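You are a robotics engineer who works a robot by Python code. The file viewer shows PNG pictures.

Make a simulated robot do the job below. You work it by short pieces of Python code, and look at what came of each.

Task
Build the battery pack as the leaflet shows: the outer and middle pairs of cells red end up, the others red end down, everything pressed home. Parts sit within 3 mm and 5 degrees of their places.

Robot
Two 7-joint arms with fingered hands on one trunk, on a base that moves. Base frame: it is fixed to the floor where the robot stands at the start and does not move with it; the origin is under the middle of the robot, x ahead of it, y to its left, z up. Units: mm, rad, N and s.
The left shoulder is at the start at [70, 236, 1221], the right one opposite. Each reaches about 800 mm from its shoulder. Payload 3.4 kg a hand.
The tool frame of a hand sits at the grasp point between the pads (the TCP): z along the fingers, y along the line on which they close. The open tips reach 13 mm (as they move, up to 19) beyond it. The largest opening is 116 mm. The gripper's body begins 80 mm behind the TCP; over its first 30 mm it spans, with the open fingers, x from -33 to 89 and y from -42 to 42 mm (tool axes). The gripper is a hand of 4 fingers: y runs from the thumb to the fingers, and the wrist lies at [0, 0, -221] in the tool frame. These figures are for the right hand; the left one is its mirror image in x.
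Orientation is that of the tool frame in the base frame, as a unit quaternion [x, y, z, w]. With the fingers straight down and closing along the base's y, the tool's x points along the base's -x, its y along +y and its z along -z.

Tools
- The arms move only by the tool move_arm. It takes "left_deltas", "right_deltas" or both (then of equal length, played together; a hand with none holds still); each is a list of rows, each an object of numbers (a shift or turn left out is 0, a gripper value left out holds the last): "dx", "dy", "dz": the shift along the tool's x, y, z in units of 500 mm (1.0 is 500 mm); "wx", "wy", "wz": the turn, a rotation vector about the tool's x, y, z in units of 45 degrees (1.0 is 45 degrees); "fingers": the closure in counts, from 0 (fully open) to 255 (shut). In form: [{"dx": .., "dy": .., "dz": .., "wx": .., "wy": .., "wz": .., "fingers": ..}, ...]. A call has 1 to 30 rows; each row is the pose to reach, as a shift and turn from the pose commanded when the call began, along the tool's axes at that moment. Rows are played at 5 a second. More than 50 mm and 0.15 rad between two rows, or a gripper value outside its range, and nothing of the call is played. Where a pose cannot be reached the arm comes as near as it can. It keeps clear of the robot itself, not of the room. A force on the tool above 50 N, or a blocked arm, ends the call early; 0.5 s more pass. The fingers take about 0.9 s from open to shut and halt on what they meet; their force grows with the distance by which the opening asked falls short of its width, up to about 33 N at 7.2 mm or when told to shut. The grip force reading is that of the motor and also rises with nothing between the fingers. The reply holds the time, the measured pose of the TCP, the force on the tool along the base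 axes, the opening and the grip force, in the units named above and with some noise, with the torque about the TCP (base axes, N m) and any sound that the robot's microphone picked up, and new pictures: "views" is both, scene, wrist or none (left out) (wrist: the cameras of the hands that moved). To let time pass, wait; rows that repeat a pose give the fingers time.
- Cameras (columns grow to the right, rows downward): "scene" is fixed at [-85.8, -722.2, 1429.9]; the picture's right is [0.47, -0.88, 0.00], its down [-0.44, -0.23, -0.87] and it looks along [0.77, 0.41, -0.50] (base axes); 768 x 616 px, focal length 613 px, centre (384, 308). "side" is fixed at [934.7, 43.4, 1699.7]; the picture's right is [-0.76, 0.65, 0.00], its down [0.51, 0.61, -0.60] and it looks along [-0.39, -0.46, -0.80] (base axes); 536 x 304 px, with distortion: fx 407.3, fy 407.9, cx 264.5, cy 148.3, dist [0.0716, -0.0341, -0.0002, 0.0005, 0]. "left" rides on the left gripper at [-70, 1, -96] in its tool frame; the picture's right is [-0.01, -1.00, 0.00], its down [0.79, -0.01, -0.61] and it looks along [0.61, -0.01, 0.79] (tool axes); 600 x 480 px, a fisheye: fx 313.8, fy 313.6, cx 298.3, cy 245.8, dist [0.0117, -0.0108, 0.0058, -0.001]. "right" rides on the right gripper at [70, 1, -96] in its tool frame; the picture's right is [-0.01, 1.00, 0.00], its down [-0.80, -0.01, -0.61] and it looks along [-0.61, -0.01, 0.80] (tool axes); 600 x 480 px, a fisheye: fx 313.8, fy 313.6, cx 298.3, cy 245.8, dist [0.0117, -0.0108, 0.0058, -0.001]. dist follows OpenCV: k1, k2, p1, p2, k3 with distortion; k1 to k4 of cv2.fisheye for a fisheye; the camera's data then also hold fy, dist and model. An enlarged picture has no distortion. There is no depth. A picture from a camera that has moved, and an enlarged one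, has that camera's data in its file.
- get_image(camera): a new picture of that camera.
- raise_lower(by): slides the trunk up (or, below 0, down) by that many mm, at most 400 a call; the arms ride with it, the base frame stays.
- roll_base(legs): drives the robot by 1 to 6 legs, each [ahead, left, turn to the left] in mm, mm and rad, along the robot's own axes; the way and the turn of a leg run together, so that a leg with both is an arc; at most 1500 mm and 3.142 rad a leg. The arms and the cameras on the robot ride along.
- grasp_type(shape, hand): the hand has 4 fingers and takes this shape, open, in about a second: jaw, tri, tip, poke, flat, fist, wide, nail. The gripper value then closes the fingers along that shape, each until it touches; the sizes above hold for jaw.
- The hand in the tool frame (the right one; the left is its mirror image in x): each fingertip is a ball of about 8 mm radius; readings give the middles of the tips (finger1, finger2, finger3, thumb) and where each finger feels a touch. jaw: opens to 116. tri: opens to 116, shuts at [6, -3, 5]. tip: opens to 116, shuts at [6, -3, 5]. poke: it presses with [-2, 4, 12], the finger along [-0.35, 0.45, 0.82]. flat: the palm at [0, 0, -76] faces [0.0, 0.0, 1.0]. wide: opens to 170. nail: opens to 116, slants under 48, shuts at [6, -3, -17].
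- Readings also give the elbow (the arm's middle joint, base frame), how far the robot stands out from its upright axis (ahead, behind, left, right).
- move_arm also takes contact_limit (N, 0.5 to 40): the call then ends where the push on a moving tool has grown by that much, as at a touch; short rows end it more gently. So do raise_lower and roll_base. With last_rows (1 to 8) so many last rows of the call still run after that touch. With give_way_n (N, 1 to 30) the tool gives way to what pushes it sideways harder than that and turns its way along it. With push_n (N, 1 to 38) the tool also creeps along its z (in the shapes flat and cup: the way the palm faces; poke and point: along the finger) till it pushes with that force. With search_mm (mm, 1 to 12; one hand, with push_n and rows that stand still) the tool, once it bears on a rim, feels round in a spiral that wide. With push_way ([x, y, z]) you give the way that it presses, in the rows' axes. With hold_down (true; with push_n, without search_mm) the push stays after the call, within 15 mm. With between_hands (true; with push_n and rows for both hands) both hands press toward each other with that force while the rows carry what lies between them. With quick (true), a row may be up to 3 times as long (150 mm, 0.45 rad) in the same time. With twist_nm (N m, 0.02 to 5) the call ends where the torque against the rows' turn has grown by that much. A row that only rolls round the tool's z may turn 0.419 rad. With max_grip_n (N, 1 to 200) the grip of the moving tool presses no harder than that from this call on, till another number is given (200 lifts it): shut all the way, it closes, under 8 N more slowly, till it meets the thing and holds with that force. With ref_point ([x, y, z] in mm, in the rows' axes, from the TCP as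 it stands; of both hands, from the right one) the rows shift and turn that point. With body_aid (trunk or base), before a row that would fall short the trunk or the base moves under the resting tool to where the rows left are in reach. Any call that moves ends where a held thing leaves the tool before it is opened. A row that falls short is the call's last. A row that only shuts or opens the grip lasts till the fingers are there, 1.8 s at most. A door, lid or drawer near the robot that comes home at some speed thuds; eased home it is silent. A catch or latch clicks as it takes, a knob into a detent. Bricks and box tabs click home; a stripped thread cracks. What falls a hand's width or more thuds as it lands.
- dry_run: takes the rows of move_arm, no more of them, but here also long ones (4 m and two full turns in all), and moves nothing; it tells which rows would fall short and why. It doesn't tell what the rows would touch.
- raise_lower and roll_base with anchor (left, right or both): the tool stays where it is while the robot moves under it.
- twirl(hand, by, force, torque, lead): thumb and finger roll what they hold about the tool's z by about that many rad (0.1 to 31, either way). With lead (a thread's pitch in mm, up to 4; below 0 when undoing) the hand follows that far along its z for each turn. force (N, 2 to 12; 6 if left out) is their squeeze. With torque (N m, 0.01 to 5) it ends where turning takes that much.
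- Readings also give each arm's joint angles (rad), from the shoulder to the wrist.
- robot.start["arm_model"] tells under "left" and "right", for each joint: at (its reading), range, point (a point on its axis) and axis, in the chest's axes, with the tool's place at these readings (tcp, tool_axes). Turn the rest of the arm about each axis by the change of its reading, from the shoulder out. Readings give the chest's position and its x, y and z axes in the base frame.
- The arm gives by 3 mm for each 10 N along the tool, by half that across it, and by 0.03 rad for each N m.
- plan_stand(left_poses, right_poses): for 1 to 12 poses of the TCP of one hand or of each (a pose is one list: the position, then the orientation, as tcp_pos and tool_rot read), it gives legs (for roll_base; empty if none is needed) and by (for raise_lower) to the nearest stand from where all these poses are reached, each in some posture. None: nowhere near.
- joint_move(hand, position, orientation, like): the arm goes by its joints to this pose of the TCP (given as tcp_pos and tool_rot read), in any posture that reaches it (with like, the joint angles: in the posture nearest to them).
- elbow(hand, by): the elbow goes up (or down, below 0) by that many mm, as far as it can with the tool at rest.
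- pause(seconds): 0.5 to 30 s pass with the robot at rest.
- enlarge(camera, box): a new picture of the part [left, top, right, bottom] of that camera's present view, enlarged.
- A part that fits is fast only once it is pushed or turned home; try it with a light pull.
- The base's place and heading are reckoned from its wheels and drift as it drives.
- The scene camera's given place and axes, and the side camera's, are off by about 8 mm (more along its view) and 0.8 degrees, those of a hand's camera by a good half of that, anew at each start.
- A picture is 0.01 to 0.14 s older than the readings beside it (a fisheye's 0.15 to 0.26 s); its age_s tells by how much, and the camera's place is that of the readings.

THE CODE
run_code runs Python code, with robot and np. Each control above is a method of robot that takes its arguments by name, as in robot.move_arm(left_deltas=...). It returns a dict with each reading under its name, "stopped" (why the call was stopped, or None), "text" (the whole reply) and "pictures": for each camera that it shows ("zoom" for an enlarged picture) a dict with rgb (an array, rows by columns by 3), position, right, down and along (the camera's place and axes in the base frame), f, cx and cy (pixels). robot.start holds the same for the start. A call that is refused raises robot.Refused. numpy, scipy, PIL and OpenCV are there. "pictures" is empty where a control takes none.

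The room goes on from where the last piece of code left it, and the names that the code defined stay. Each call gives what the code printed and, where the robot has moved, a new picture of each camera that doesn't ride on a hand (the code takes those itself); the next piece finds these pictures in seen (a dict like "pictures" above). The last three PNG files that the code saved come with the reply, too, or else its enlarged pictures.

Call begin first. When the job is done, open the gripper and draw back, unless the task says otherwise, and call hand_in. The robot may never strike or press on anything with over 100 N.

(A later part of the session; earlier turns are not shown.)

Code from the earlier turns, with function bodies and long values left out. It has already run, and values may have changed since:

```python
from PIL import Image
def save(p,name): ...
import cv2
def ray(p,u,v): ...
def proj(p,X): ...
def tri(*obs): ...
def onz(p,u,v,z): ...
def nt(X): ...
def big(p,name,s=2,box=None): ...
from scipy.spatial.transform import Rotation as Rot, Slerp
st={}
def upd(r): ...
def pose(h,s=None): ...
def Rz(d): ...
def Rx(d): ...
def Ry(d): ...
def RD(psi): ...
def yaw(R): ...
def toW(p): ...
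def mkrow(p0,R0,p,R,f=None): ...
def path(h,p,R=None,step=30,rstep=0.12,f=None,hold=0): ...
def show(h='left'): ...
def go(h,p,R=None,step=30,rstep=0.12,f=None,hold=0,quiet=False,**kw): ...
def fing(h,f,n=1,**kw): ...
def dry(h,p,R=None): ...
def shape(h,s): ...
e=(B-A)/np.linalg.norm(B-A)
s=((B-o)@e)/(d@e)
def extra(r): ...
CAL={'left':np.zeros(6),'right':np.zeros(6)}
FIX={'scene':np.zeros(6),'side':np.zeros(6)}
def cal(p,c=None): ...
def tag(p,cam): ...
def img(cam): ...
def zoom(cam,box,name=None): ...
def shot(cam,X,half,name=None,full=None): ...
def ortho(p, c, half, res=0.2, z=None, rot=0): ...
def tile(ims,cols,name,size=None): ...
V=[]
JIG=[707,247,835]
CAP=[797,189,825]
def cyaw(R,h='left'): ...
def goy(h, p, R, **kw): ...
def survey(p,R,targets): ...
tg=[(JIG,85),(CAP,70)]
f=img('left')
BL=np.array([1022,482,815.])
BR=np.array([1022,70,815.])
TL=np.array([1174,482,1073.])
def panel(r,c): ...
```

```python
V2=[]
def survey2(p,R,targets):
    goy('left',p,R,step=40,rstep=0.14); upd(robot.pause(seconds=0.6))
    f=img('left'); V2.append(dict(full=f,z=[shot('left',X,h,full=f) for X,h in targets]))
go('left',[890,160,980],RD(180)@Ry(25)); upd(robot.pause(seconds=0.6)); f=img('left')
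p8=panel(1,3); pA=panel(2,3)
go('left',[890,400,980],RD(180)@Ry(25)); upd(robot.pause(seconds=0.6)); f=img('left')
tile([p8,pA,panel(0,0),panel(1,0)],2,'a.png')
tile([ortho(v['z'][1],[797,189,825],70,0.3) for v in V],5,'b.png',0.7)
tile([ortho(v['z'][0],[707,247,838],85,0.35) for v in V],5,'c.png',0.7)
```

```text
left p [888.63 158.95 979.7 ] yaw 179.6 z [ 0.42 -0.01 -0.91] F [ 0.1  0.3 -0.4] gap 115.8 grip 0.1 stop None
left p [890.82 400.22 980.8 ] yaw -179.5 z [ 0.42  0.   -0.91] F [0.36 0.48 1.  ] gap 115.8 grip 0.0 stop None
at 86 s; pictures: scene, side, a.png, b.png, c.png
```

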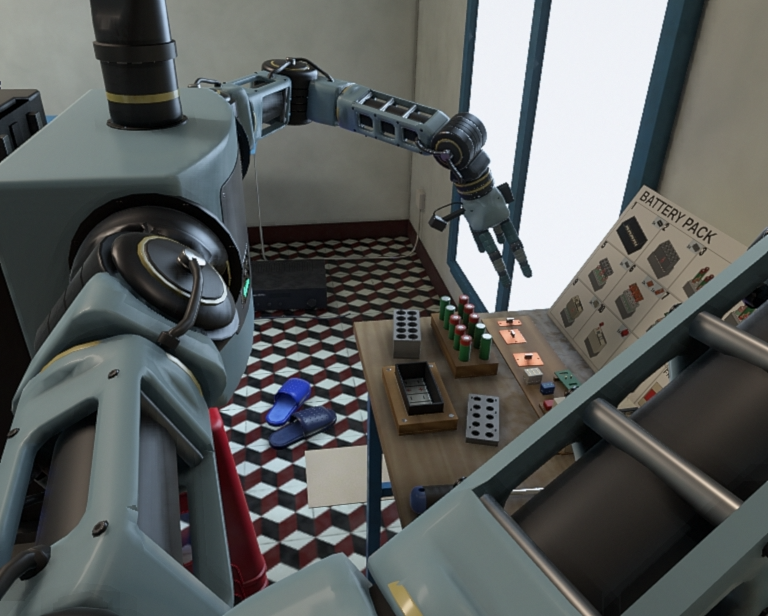

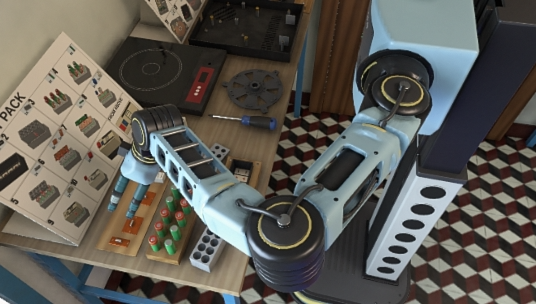

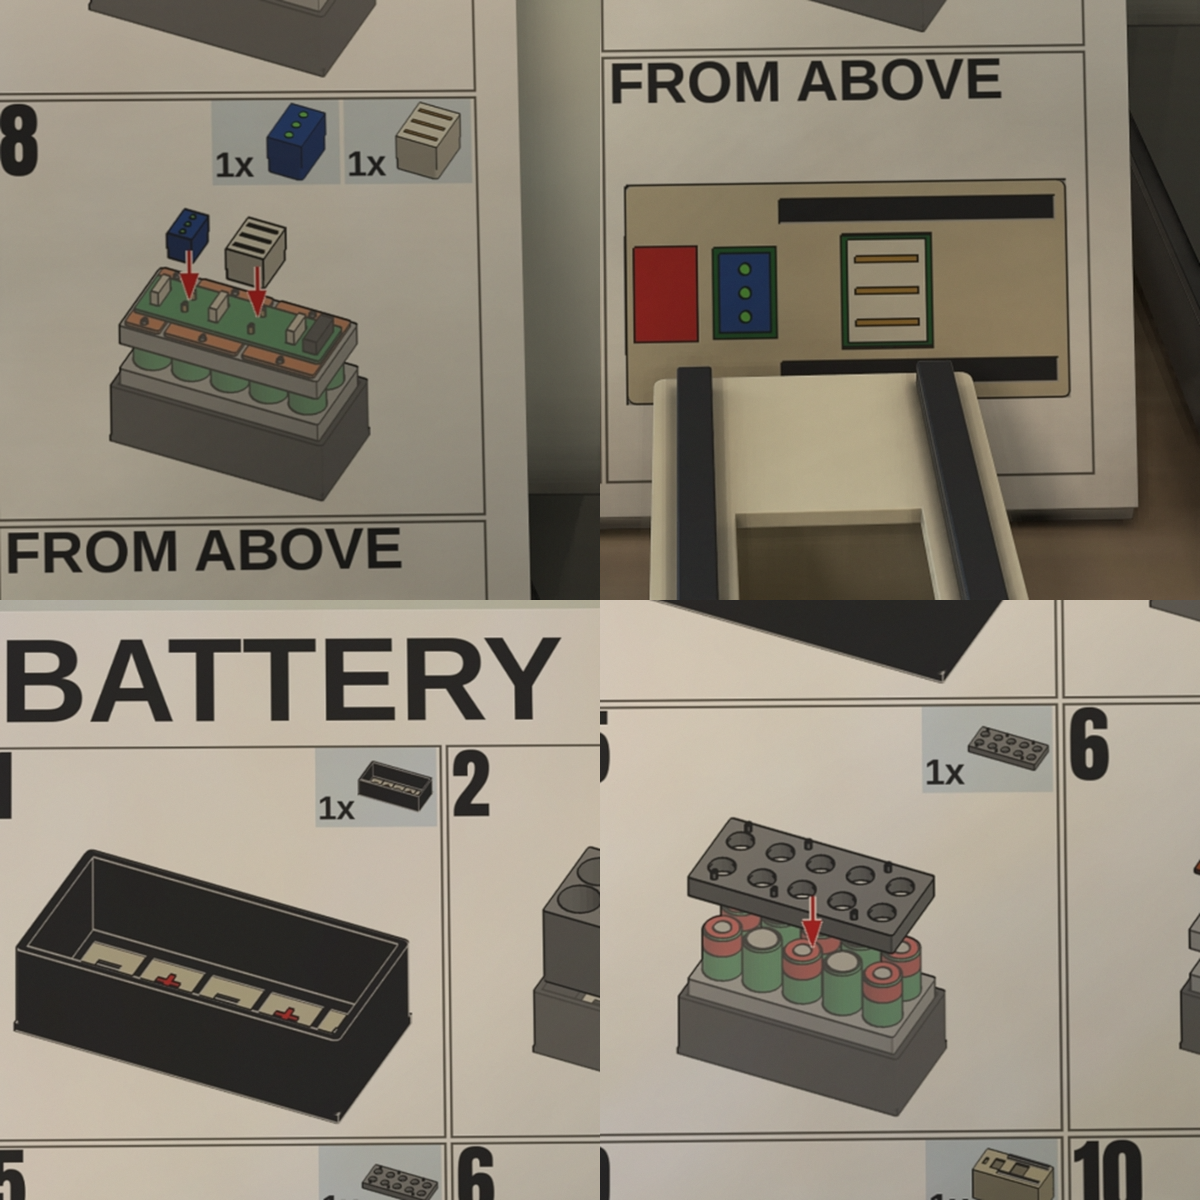

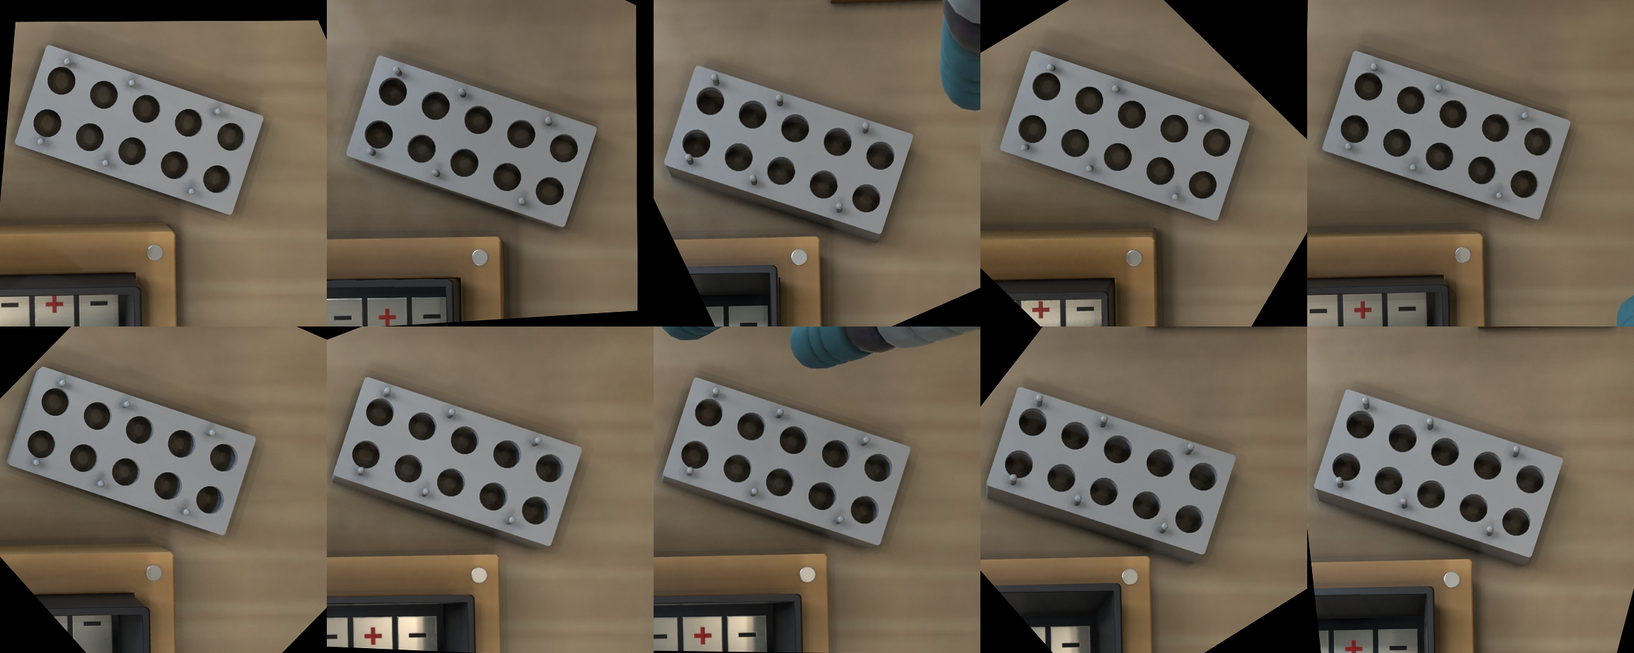

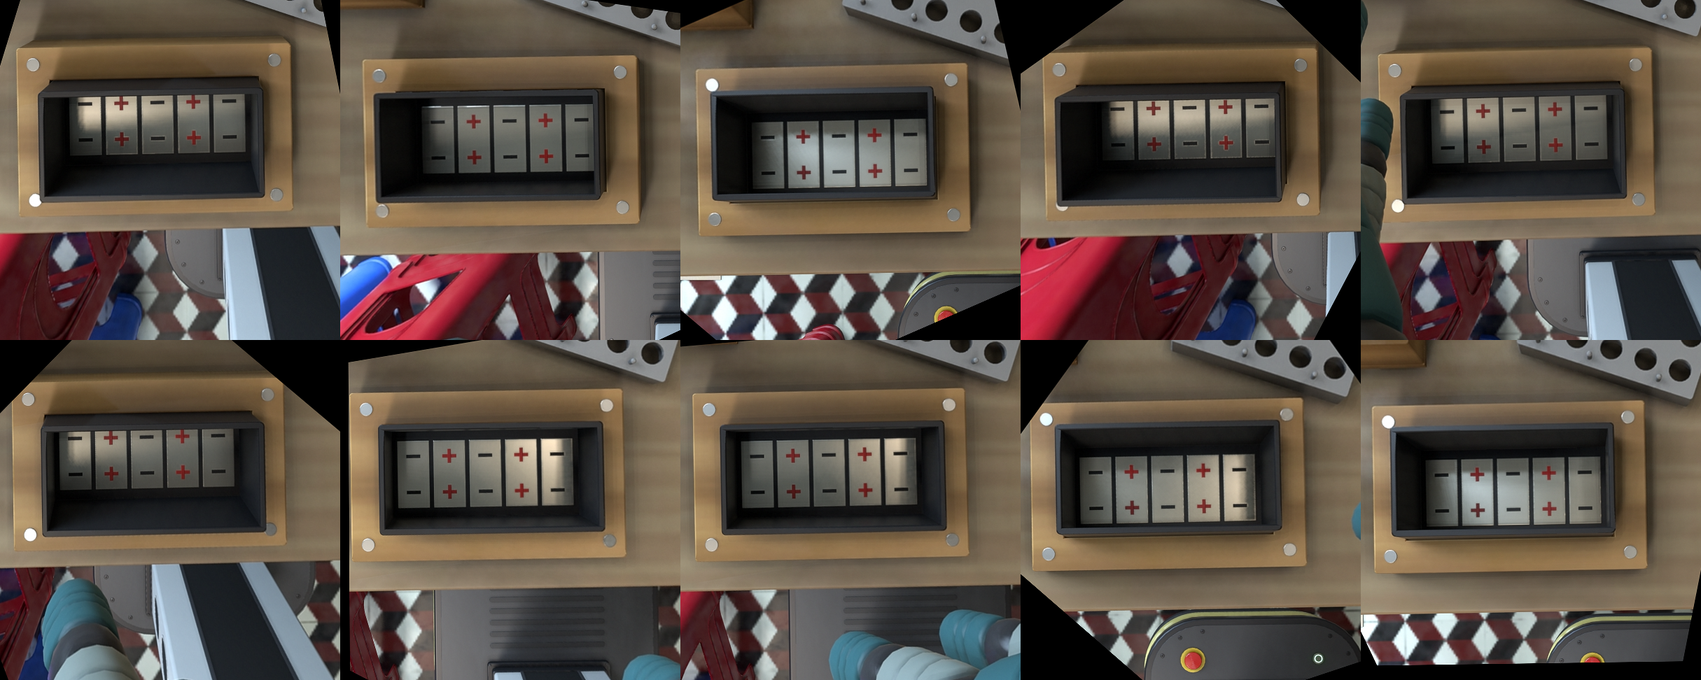

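```python
from scipy.optimize import least_squares
from scipy import ndimage as ndi
def blobs(p,c,half,res,maskf,amin,amax,circ=0.0):
    im=ortho(p,c,half,res); m=maskf(im.astype(float))
    m=ndi.binary_opening(m,iterations=2); m=ndi.binary_fill_holes(m) if circ>0 else m
    lab,n=ndi.label(m); out=[]
    for i,sl in enumerate(ndi.find_objects(lab)):
        mm=lab[sl]==i+1; a=mm.sum()*res*res
        if not amin<a<amax: continue
        yy,xx=np.nonzero(mm); yy=yy+sl[0].start; xx=xx+sl[1].start
        ev=np.linalg.eigvalsh(np.cov(yy,xx))
        if np.sqrt(ev[0]/ev[1])<circ: continue
        X=np.array([c[0]+half-yy.mean()*res,c[1]+half-xx.mean()*res,c[2]])
        out.append((X,proj(p,X)[0],a))
    return out
def m_screw(im): return (im[...,2]>0.85*im[...,0])&(im.max(2)>75)
def m_red(im): return (im[...,0]>1.6*im[...,1])&(im[...,0]>1.6*im[...,2])&(im[...,0]>50)
def m_hole(im): return (im[...,2]<85)&(im.sum(2)>0)
ref={}
for i,(n,t) in enumerate([(737,317),(739,194),(671,316),(673,193)]): ref['s%d'%i]=np.array([n,t,835.])
for i,(n,t) in enumerate([(715,274),(715,234),(696,274),(696,234)]): ref['p%d'%i]=np.array([n,t,818.])
b=blobs(V[4]['z'][1],[797,189,823],70,0.15,m_hole,90,135,0.85); print(len(b))
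for i,x in enumerate(sorted(b,key=lambda x:-x[0][1])): ref['h%d'%i]=x[0]; print(x[0],x[2])
def detect(pics,tol=9):
    obs=[]
    for p in pics:
        for pre,c,half,mf,a0,a1,ci in [('s',[707,252,ref['s0'][2]],85,m_screw,22,36,0.88),('p',[707,252,ref['p0'][2]],45,m_red,10,30,0),('h',[797,195,ref['h0'][2]],70,m_hole,95,125,0.93)]:
            for X,uv,a in blobs(p,c,half,0.15,mf,a0,a1,ci):
                k=min([k for k in ref if k[0]==pre],key=lambda k:np.linalg.norm(ref[k][:2]-X[:2]))
                H,Wd=p['rgb'].shape[:2]
                if np.linalg.norm(ref[k][:2]-X[:2])<tol and 25<uv[0]<Wd-25 and 25<uv[1]<H-25: obs.append((p,k,uv,a))
    return obs
pics=[z for v in V for z in v['z']]
obs=detect(pics); print(len(obs))
keys=sorted(ref)
def resid(x,obs):
    c=x[:6]; X=x[6:].reshape(-1,3); out=[]; cache={}
    for p,k,uv,a in obs:
        if id(p) not in cache: cache[id(p)]=cal(p,c)
        q=cache[id(p)]; P=X[keys.index(k)]
        out.append((proj(q,P)[0]-uv)*np.linalg.norm(P-q['position'])/q['f'])
    return np.concatenate(out)
x0=np.r_[np.zeros(6),np.concatenate([ref[k] for k in keys])]
s=least_squares(resid,x0,args=(obs,),loss='soft_l1',f_scale=0.3,x_scale=np.r_[[0.005]*3,[1]*(len(x0)-3)])
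print(np.degrees(s.x[:3]),s.x[3:6],np.sqrt(np.mean(s.fun**2)))
for k,X in zip(keys,s.x[6:].reshape(-1,3)): print(k,X,sum(o[1]==k for o in obs))
e=s.fun.reshape(-1,2)
for i,p in enumerate(pics):
    m=[o[0] is p for o in obs]; print(i//2,sum(m),e[m].mean(0),e[m].std(0))
```

```text
0
Traceback (most recent call last):
  File "code14", line 35, in <module>
    obs=detect(pics); print(len(obs))
  File "code14", line 28, in detect
    for pre,c,half,mf,a0,a1,ci in [('s',[707,252,ref['s0'][2]],85,m_screw,22,36,0.88),('p',[707,252,ref['p0'][2]],45,m_red,10,30,0),('h',[797,195,ref['h0'][2]],70,m_hole,95,125,0.93)]:
                                                                                                                                                  ~~~^^^^^^
KeyError: 'h0'
at 86 s; pictures: none, as the robot has not moved
```

```python
def m_hole(im): return (im.mean(2)<85)&(im.sum(2)>0)
def blobs(p,c,half,res,maskf,amin,amax,circ=0.0):
    im=ortho(p,c,half,res); m=maskf(im.astype(float))
    m=ndi.binary_opening(m,iterations=2)
    lab,n=ndi.label(m); out=[]
    for i,sl in enumerate(ndi.find_objects(lab)):
        mm=ndi.binary_fill_holes(lab[sl]==i+1); a=mm.sum()*res*res
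        if not amin<a<amax: continue
        yy,xx=np.nonzero(mm); yy=yy+sl[0].start; xx=xx+sl[1].start
        ev=np.linalg.eigvalsh(np.cov(yy,xx))
        if np.sqrt(ev[0]/ev[1])<circ: continue
        X=np.array([c[0]+half-yy.mean()*res,c[1]+half-xx.mean()*res,c[2]])
        out.append((X,proj(p,X)[0],a))
    return out
b=blobs(V[4]['z'][1],[797,189,823],70,0.15,m_hole,90,135,0.85); print(len(b))
for i,x in enumerate(sorted(b,key=lambda x:-x[0][1])): ref['h%d'%i]=x[0]; print(x[0],x[2])
obs=detect(pics); print(len(obs))
keys=sorted(ref)
def resid(x,obs):
    c=x[:6]; X=x[6:].reshape(-1,3); out=[]; cache={}
    for p,k,uv,a in obs:
        if id(p) not in cache: cache[id(p)]=cal(p,c)
        q=cache[id(p)]; P=X[keys.index(k)]
        out.append((proj(q,P)[0]-uv)*np.linalg.norm(P-q['position'])/q['f'])
    return np.concatenate(out)
x0=np.r_[np.zeros(6),np.concatenate([ref[k] for k in keys])]
s=least_squares(resid,x0,args=(obs,),loss='soft_l1',f_scale=0.3,x_scale=np.r_[[0.005]*3,[1]*(len(x0)-3)])
print(np.degrees(s.x[:3]),s.x[3:6],np.sqrt(np.mean(s.fun**2)))
for k,X in zip(keys,s.x[6:].reshape(-1,3)): print(k,X,sum(o[1]==k for o in obs))
e=s.fun.reshape(-1,2)
for i,p in enumerate(pics):
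    m=[o[0] is p for o in obs]; print(i//2,sum(m),e[m].mean(0),e[m].std(0))
```

```text
10
[811.96 238.87 823.  ] 113.625
[830.38 232.91 823.  ] 112.79249999999999
[806.  220.5 823. ] 113.21999999999998
[824.38 214.56 823.  ] 112.07249999999999
[800.04 202.18 823.  ] 111.5775
[818.41 196.23 823.  ] 110.835
[794.11 183.89 823.  ] 109.89
[812.45 177.97 823.  ] 109.30499999999999
[788.18 165.62 823.  ] 108.15749999999998
[806.49 159.72 823.  ] 107.7525
136
[-0.39 -0.15  0.15] [-0.03  0.29  2.17] 0.6249148527533488
h0 [814.57 241.08 808.34] 13
h1 [834.26 234.6  807.45] 11
h2 [808.35 221.7  807.99] 13
h3 [827.78 215.27 807.7 ] 12
h4 [801.96 202.39 808.24] 13
h5 [821.34 195.99 807.95] 11
h6 [795.55 183.05 808.52] 15
h7 [814.85 176.87 808.6 ] 9
h8 [789.16 163.91 808.91] 11
h9 [808.47 157.57 808.92] 8
p0 [710.59 278.   807.69] 10
p1 [711.38 237.27 807.41] 10
p2 [508.98 -22.9  656.05] 0
p3 [229.95  66.62 -31.61] 0
s0 [ 941.41  111.21 1004.14] 0
s1 [492.81 270.15 676.73] 0
s2 [694.86 165.67 899.7 ] 0
s3 [543.92 257.62 756.82] 0
0 2 [0.78 0.06] [0.05 0.01]
0 10 [0.22 0.1 ] [0.15 0.13]
1 2 [0.39 0.81] [0.11 0.03]
1 10 [1.26 1.52] [0.35 0.83]
2 7 [-0.44  0.46] [0.23 0.32]
2 10 [-0.25  0.34] [0.2  0.15]
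3 3 [ 0.06 -1.01] [0.11 0.25]
3 10 [-0.42 -1.45] [0.23 0.18]
4 2 [-0.07 -0.12] [0.02 0.13]
4 10 [0.27 0.3 ] [0.1  0.14]
5 2 [-0.5   0.67] [0.   0.04]
5 7 [-0.72  0.55] [0.18 0.23]
6 4 [ 0.4  -0.37] [0.21 0.1 ]
6 7 [ 0.47 -0.56] [0.1  0.17]
7 4 [ 0.02 -0.34] [0.07 0.27]
7 9 [ 0.11 -0.08] [0.1  0.12]
8 8 [ 0.03 -0.17] [0.12 0.06]
8 10 [ 0.06 -0.17] [0.06 0.07]
9 9 [-0.47 -0.06] [0.27 0.06]
9 10 [-0.44 -0.14] [0.1  0.06]
at 86 s; pictures: none, as the robot has not moved
```

```python
CAL['left']=s.x[:6].copy()
for k,X in zip(keys,s.x[6:].reshape(-1,3)):
    if k[0]=='h' or k in('p0','p1'): ref[k]=X
ref['p2']=ref['p0']+[-20,0,0];ref['p3']=ref['p1']+[-20,0,0]
pics=[cal(p) for p in pics]
for p in pics[::2]:
    print([(np.round(X[:2],1).tolist(),round(a)) for X,uv,a in blobs(p,[707,252,822],85,0.15,m_screw,15,60,0.8)])
tile([ortho(p,[705,255,822],85,0.35) for p in pics[::2]],5,'c.png',0.7)
```

```text
[([759.2, 194.6], 34), ([756.9, 323.4], 36), ([687.6, 193.6], 32)]
[([758.6, 193.1], 36), ([757.0, 321.4], 35), ([686.6, 191.9], 34), ([685.2, 319.5], 31)]
[([757.3, 194.8], 35), ([685.2, 193.5], 34), ([683.2, 320.4], 34)]
[([758.1, 194.3], 34), ([755.9, 323.2], 35), ([686.7, 193.2], 33)]
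[([759.3, 194.3], 32), ([756.0, 322.9], 36), ([687.6, 192.6], 33), ([683.6, 321.1], 36)]
[([760.3, 194.9], 31), ([757.9, 322.6], 36), ([688.4, 193.4], 27), ([685.3, 321.7], 37)]
[([758.5, 194.4], 31), ([756.7, 322.5], 37), ([686.3, 192.7], 29), ([684.2, 321.6], 36)]
[([759.0, 194.4], 31), ([756.4, 322.4], 37), ([686.8, 192.4], 31), ([684.0, 321.2], 35)]
[([758.4, 194.7], 31), ([755.9, 322.6], 39), ([686.4, 192.9], 32), ([684.2, 321.7], 37), ([628.0, 177.7], 25)]
[([758.1, 195.3], 34), ([686.1, 194.0], 34), ([684.1, 321.6], 36)]
at 86 s; pictures: c.png
```

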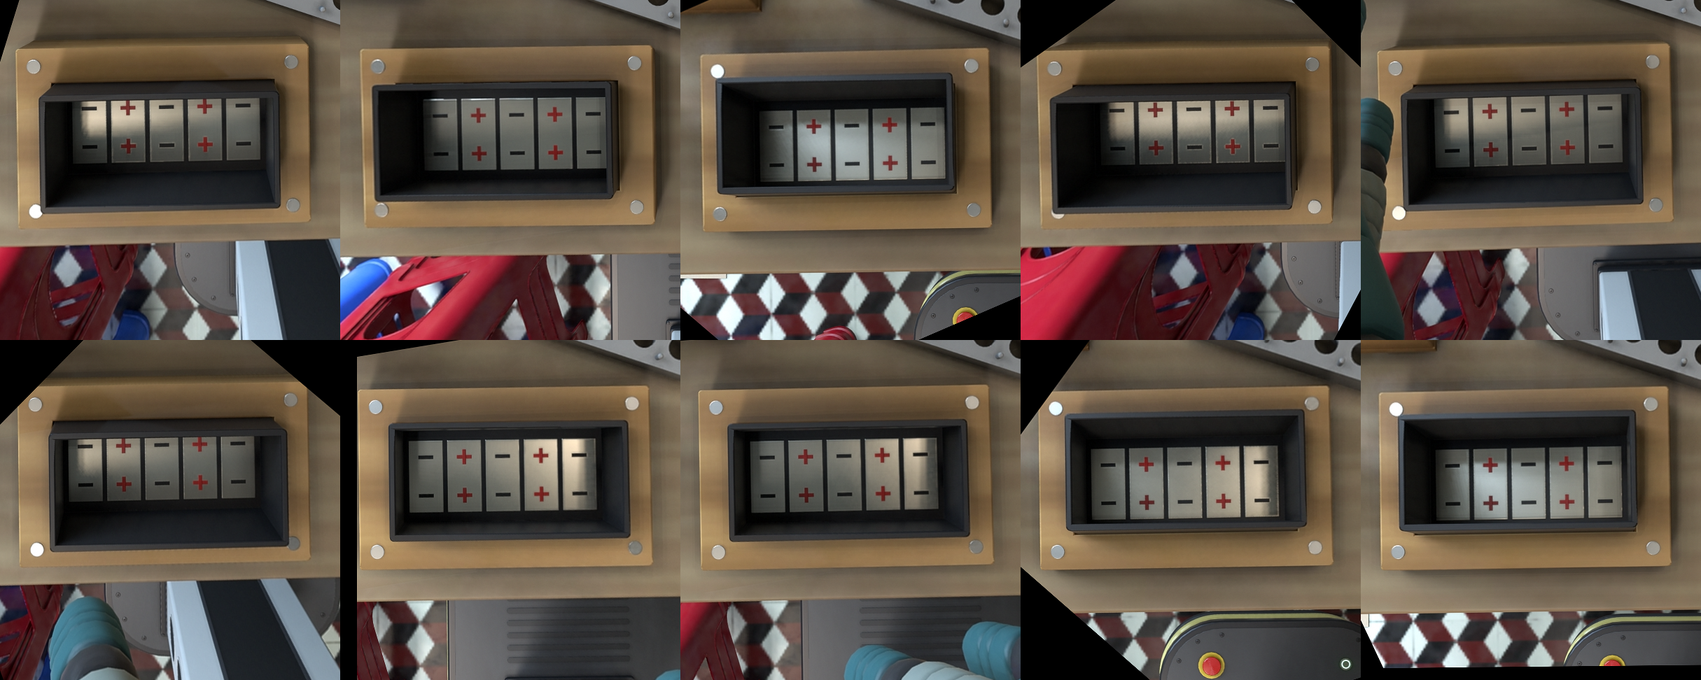

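```python
for i,(n,t) in enumerate([(756.5,322.5),(758.6,194.4),(684.3,321.3),(686.7,193)]): ref['s%d'%i]=np.array([n,t,822.])
ref['p0']=np.array([730.8,278.3,807.5]);ref['p1']=np.array([731.6,237.6,807.5]);ref['p2']=np.array([710.6,278,807.5]);ref['p3']=np.array([711.4,237.3,807.5])
def detect(pics,tol=4,which='sph'):
    obs=[]
    for p in pics:
        for pre,c,half,mf,a0,a1,ci in [('s',[721,258,ref['s0'][2]],80,m_screw,28,42,0.88),('p',[721,258,ref['p0'][2]],45,m_red,18,34,0.85),('h',[810,200,ref['h0'][2]],70,m_hole,105,145,0.95)]:
            if pre not in which: continue
            for X,uv,a in blobs(p,c,half,0.15,mf,a0,a1,ci):
                k=min([k for k in ref if k[0]==pre],key=lambda k:np.linalg.norm(ref[k][:2]-X[:2]))
                H,Wd=p['rgb'].shape[:2]
                if np.linalg.norm(ref[k][:2]-X[:2])<tol and 25<uv[0]<Wd-25 and 25<uv[1]<H-25: obs.append((p,k,uv,a))
    return obs
for i,p in enumerate(pics): p['view']=i//2
obs=detect(pics); print(len(obs))
def pert(q,e,pt):
    q=dict(q); Rc=Rot.from_rotvec(e[:3]).as_matrix()
    for k in('right','down','along'): q[k]=Rc@q[k]
    q['position']=pt+Rc@(q['position']-pt)+e[3:]
    return q
nv=len(V); nk=len(keys)
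def resid(x,obs):
    c=x[:6]; X=x[6:6+3*nk].reshape(-1,3); E=x[6+3*nk:].reshape(-1,6); out=[]; cache={}
    for p,k,uv,a in obs:
        if id(p) not in cache: cache[id(p)]=pert(cal(p,c),E[p['view']],p['pt'])
        q=cache[id(p)]; P=X[keys.index(k)]
        out.append((proj(q,P)[0]-uv)*np.linalg.norm(P-q['position'])/q['f']/0.1)
    return np.concatenate(out+[(E/np.r_[[0.004]*3,[0.6]*3]).ravel(),c/np.r_[[0.008]*3,[4]*3]])
x0=np.r_[CAL['left'],np.concatenate([ref[k] for k in keys]),np.zeros(6*nv)]
s=least_squares(resid,x0,args=(obs,),loss='soft_l1',f_scale=2,x_scale=np.r_[[0.005]*3,[1]*(3+3*nk),([0.005]*3+[1]*3)*nv])
print(np.degrees(s.x[:3]),s.x[3:6],0.1*np.sqrt(np.mean(s.fun[:2*len(obs)]**2)))
for k,X in zip(keys,s.x[6:6+3*nk].reshape(-1,3)): print(k,X,sum(o[1]==k for o in obs))
E=s.x[6+3*nk:].reshape(-1,6); print(np.c_[np.degrees(E[:,:3]),E[:,3:]])
print(np.sqrt(np.diag(np.linalg.inv(s.jac.T@s.jac)))[:9]*[57,57,57,1,1,1,1,1,1])
```

```text
185
[ 0.61  0.11 -0.04] [0.02 4.55 3.25] 0.03152584723520379
h0 [813.54 240.83 811.74] 14
h1 [832.6  234.58 811.67] 11
h2 [807.3  221.81 811.62] 13
h3 [826.34 215.55 811.62] 11
h4 [801.04 202.76 811.59] 11
h5 [820.1  196.5  811.59] 9
h6 [794.79 183.7  811.56] 11
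h7 [813.83 177.46 811.57] 7
h8 [788.51 164.67 811.56] 7
h9 [807.56 158.42 811.58] 5
p0 [731.29 277.67 810.5 ] 10
p1 [731.96 237.58 810.44] 14
p2 [711.12 277.31 810.41] 9
p3 [711.85 237.22 810.41] 10
s0 [756.27 321.72 822.97] 6
s1 [758.49 194.66 822.92] 20
s2 [684.76 320.5  822.82] 8
s3 [687.07 193.31 822.98] 9
[[-0.11 -0.01  0.05 -0.2  -0.23 -0.12]
 [ 0.04  0.04  0.08 -0.32  0.69 -0.81]
 [ 0.1  -0.08 -0.05  0.61 -0.5   0.16]
 [-0.09 -0.03  0.02  0.49 -0.28 -0.13]
 [-0.1  -0.   -0.02 -0.19 -0.28  0.02]
 [-0.02  0.16 -0.04 -0.77  0.17  0.7 ]
 [ 0.11  0.05 -0.03  0.4   0.42 -0.28]
 [ 0.1  -0.02  0.01  0.29  0.32  0.06]
 [ 0.04  0.02 -0.04 -0.05  0.12  0.33]
 [-0.08 -0.09 -0.   -0.28 -0.38  0.03]]
[0.09 0.08 0.32 1.04 0.47 1.52 0.98 0.46 2.72]
at 86 s; pictures: none, as the robot has not moved
```

```python
CAL['left']=s.x[:6].copy()
for k,X in zip(keys,s.x[6:6+3*nk].reshape(-1,3)): ref[k]=X
Eview=E.copy()
RACK=[835,397,872];HOLD=[738,432,845]
CU1=[947,462,815];CU2=[935,424,815];CU3=[938,343,815];WH=[925,283,822];BLU=[928,250,820];RED=[922,208,820];PCB=[970,255,815];COV=[945,140,860]
tgA=[(RACK,90),(HOLD,65)]
survey2([790,400,960],RD(180),tgA)
survey2([790,380,960],RD(90),tgA)
survey2([770,410,960],RD(0),tgA)
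survey2([800,430,960],RD(-90),tgA)
tgB=[(CU1,35),(CU2,35),(CU3,35)]
survey2([925,440,915],RD(-90),tgB)
survey2([930,370,915],RD(90),tgB)
survey2([940,400,915],RD(180),tgB)
tile([v['z'][0] for v in V2[:4]]+[v['z'][1] for v in V2[:4]],4,'a.png',0.7)
tile([z for v in V2[4:] for z in v['z']],3,'b.png',0.7)
```

```text
left p [789.2  398.86 961.  ] yaw 179.9 z [ 0.  0. -1.] F [-0.44 -0.42  0.9 ] gap 115.8 grip 0.1 stop None
left p [791.39 380.31 960.7 ] yaw 89.6 z [-0.  0. -1.] F [ 0.35 -1.02  0.4 ] gap 115.8 grip 0.0 stop None
left p [768.34 409.77 958.5 ] yaw 0.0 z [-0.    0.01 -1.  ] F [ 0.59 -0.71 -0.4 ] gap 115.8 grip 0.0 stop None
left p [800.3  431.15 961.5 ] yaw -89.9 z [ 0.   -0.01 -1.  ] F [-0.08 -0.44  0.2 ] gap 115.8 grip 0.1 stop None
left p [923.53 439.53 914.3 ] yaw -89.7 z [-0. -0. -1.] F [-0.81 -0.89 -0.2 ] gap 115.8 grip 0.0 stop None
left p [931.33 370.88 914.7 ] yaw 90.2 z [ 0.  0. -1.] F [ 0.1 -0.2  0. ] gap 115.8 grip 0.1 stop None
left p [938.94 402.07 916.5 ] yaw 180.0 z [-0. -0. -1.] F [ 0.48  0.14 -0.8 ] gap 115.8 grip 0.1 stop None
at 111 s; pictures: scene, side, a.png, b.png
```

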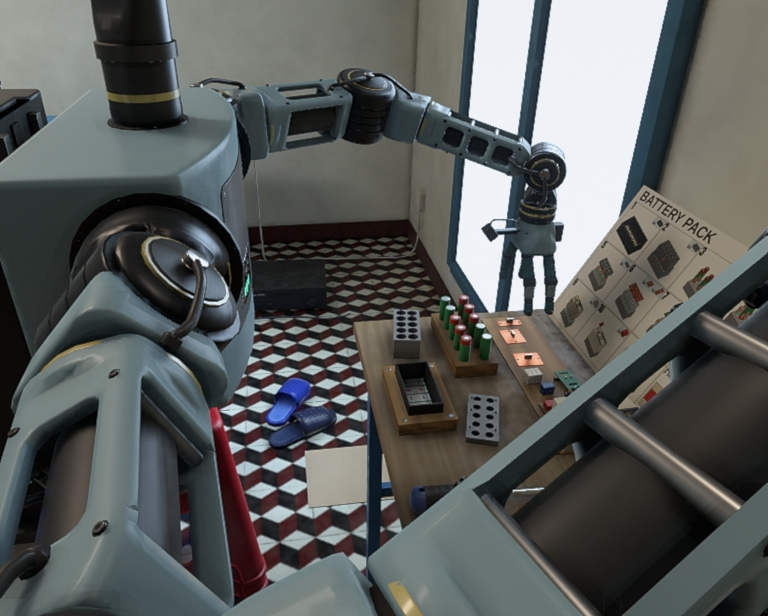

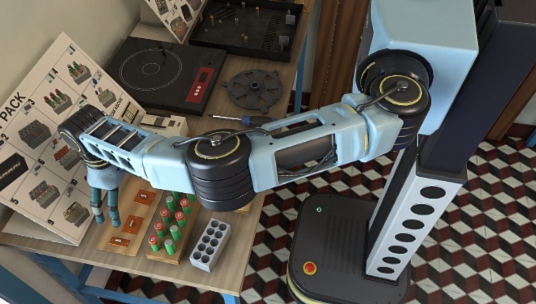

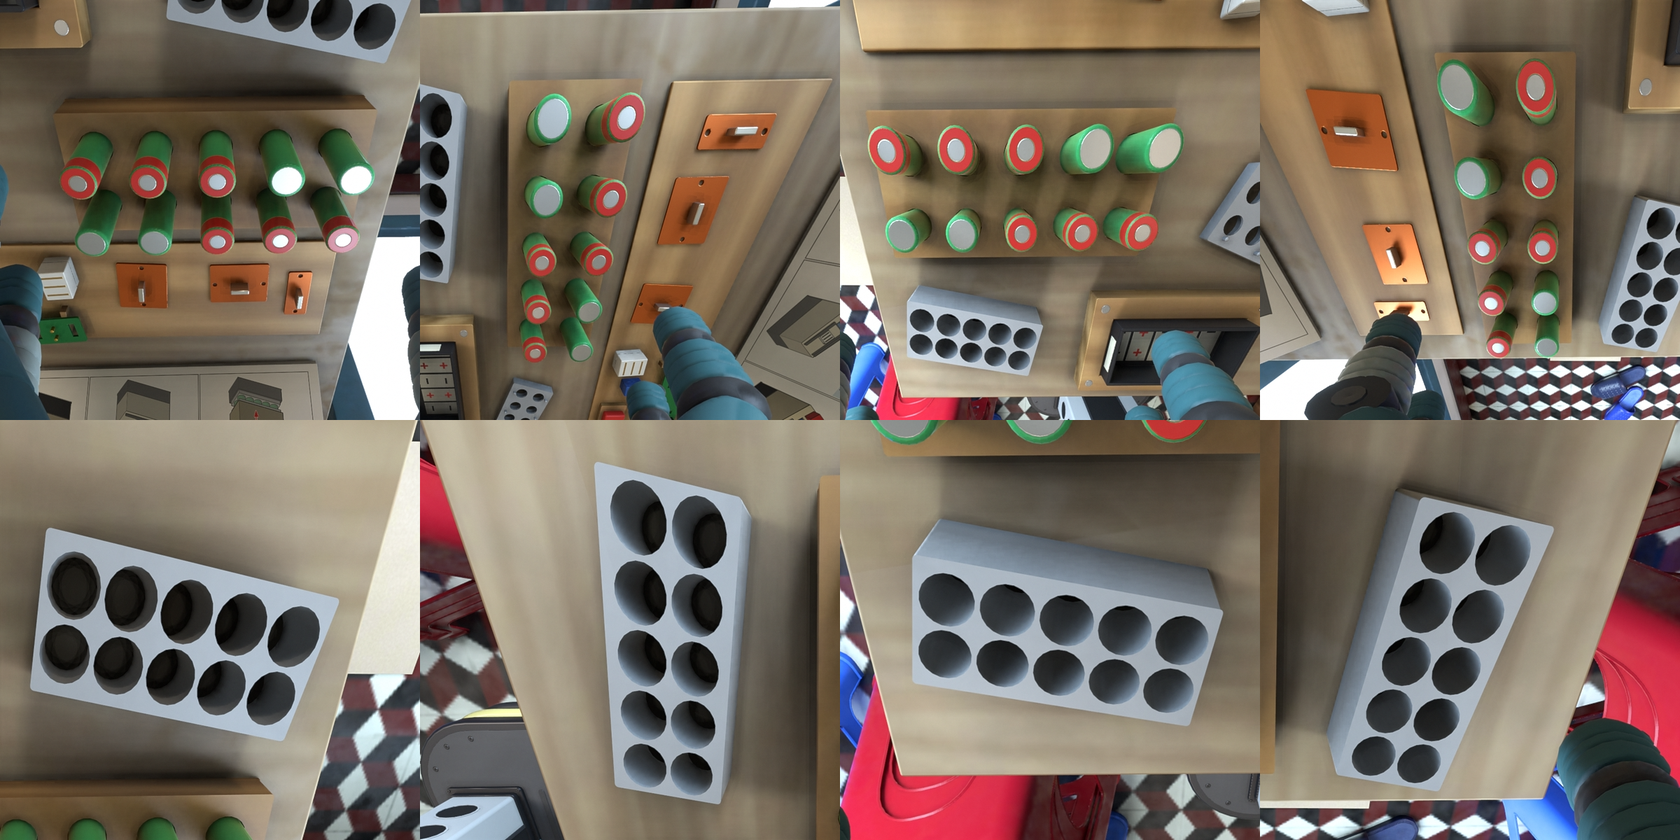

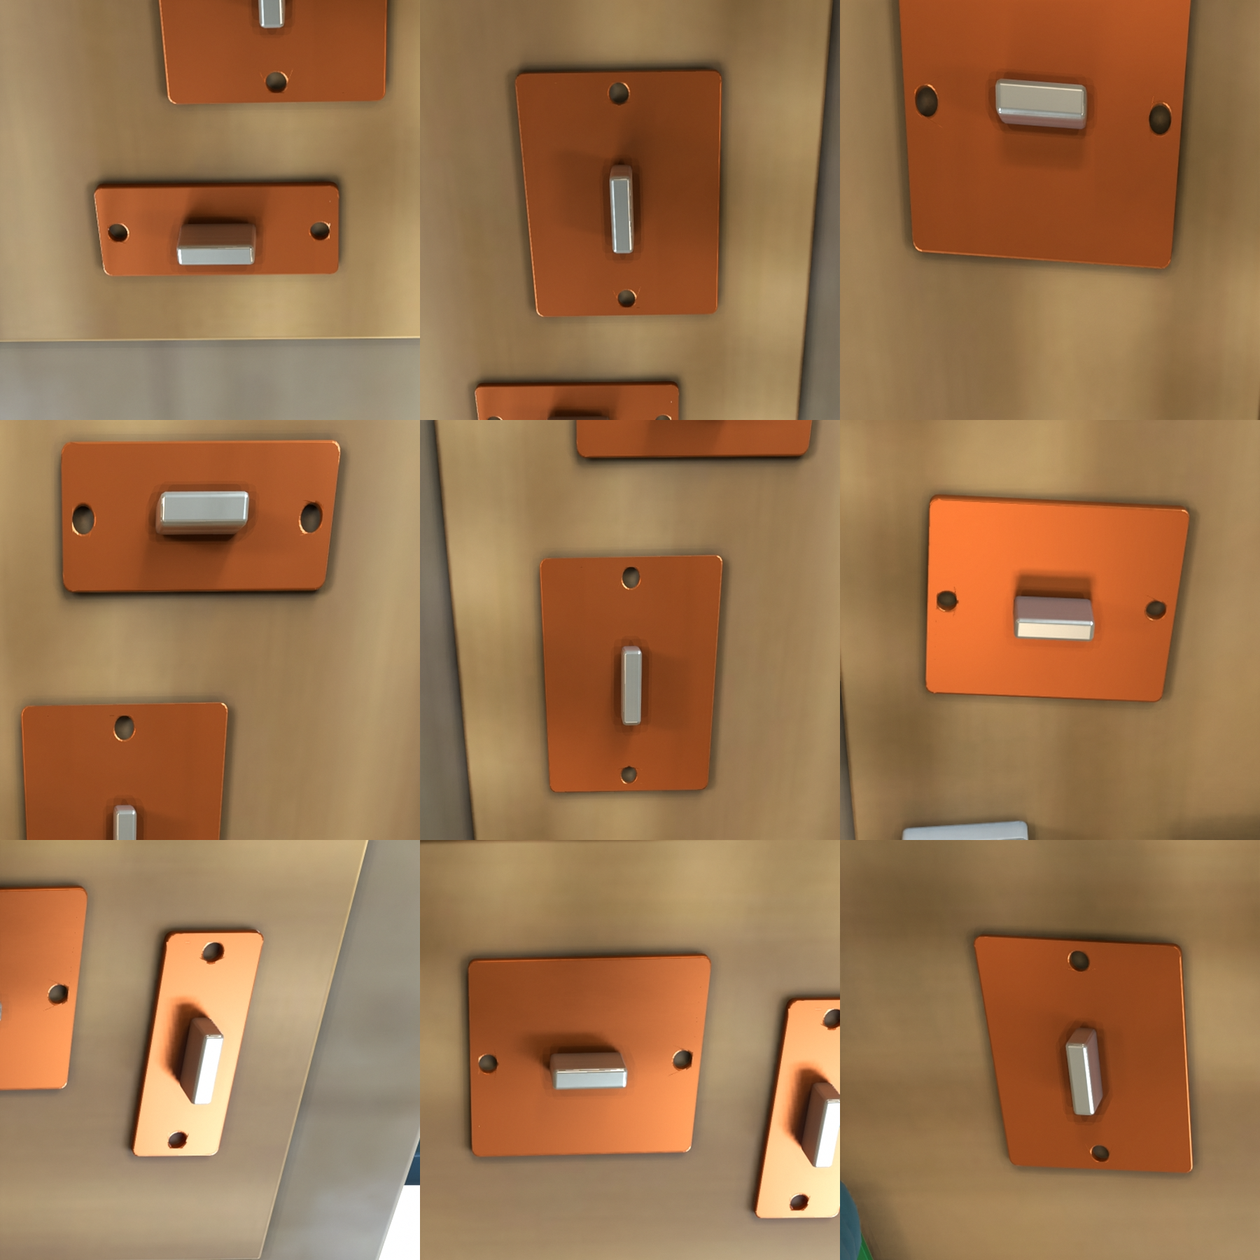

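```python
tgC=[(WH,25),(BLU,25),(RED,25),(PCB,60)]
survey2([950,270,915],RD(180),tgC)
survey2([940,240,920],RD(90),tgC)
survey2([930,290,920],RD(-90),tgC)
tile([z for v in V2[7:] for z in v['z']],4,'a.png',0.7)
tgD=[(COV,75),(RED,25),(PCB,60)]
survey2([940,170,960],RD(-90),tgD)
survey2([940,110,960],RD(90),tgD)
survey2([960,150,960],RD(180),tgD)
tile([z for v in V2[10:] for z in v['z']],3,'b.png',0.7)
tile([shot('side',[720,312,830],40),shot('scene',[722,257,830],60)],2,'c.png')
```

```text
left p [949.97 269.14 913.6 ] yaw 179.9 z [-0.  0. -1.] F [-0.12 -0.16 -0.7 ] gap 115.8 grip 0.1 stop None
left p [942.42 237.53 920.3 ] yaw 90.2 z [ 0.  0. -1.] F [-0.49 -0.64  0.6 ] gap 115.8 grip 0.1 stop None
left p [930.14 289.47 920.8 ] yaw -89.9 z [ 0.   -0.01 -1.  ] F [-0.88  0.17  0.  ] gap 115.8 grip 0.0 stop None
left p [939.9  170.35 959.4 ] yaw -89.9 z [ 0. -0. -1.] F [-0.52  0.14 -0.7 ] gap 115.8 grip 0.1 stop None
left p [941.2  110.32 960.8 ] yaw 89.9 z [ 0.01  0.   -1.  ] F [ 0.49  0.64 -0.2 ] gap 115.8 grip 0.1 stop None
left p [960.57 149.64 957.6 ] yaw -179.9 z [-0.  0. -1.] F [ 0.88  0.33 -0.2 ] gap 115.8 grip 0.0 stop None
at 136 s; pictures: scene, side, a.png, b.png, c.png
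```

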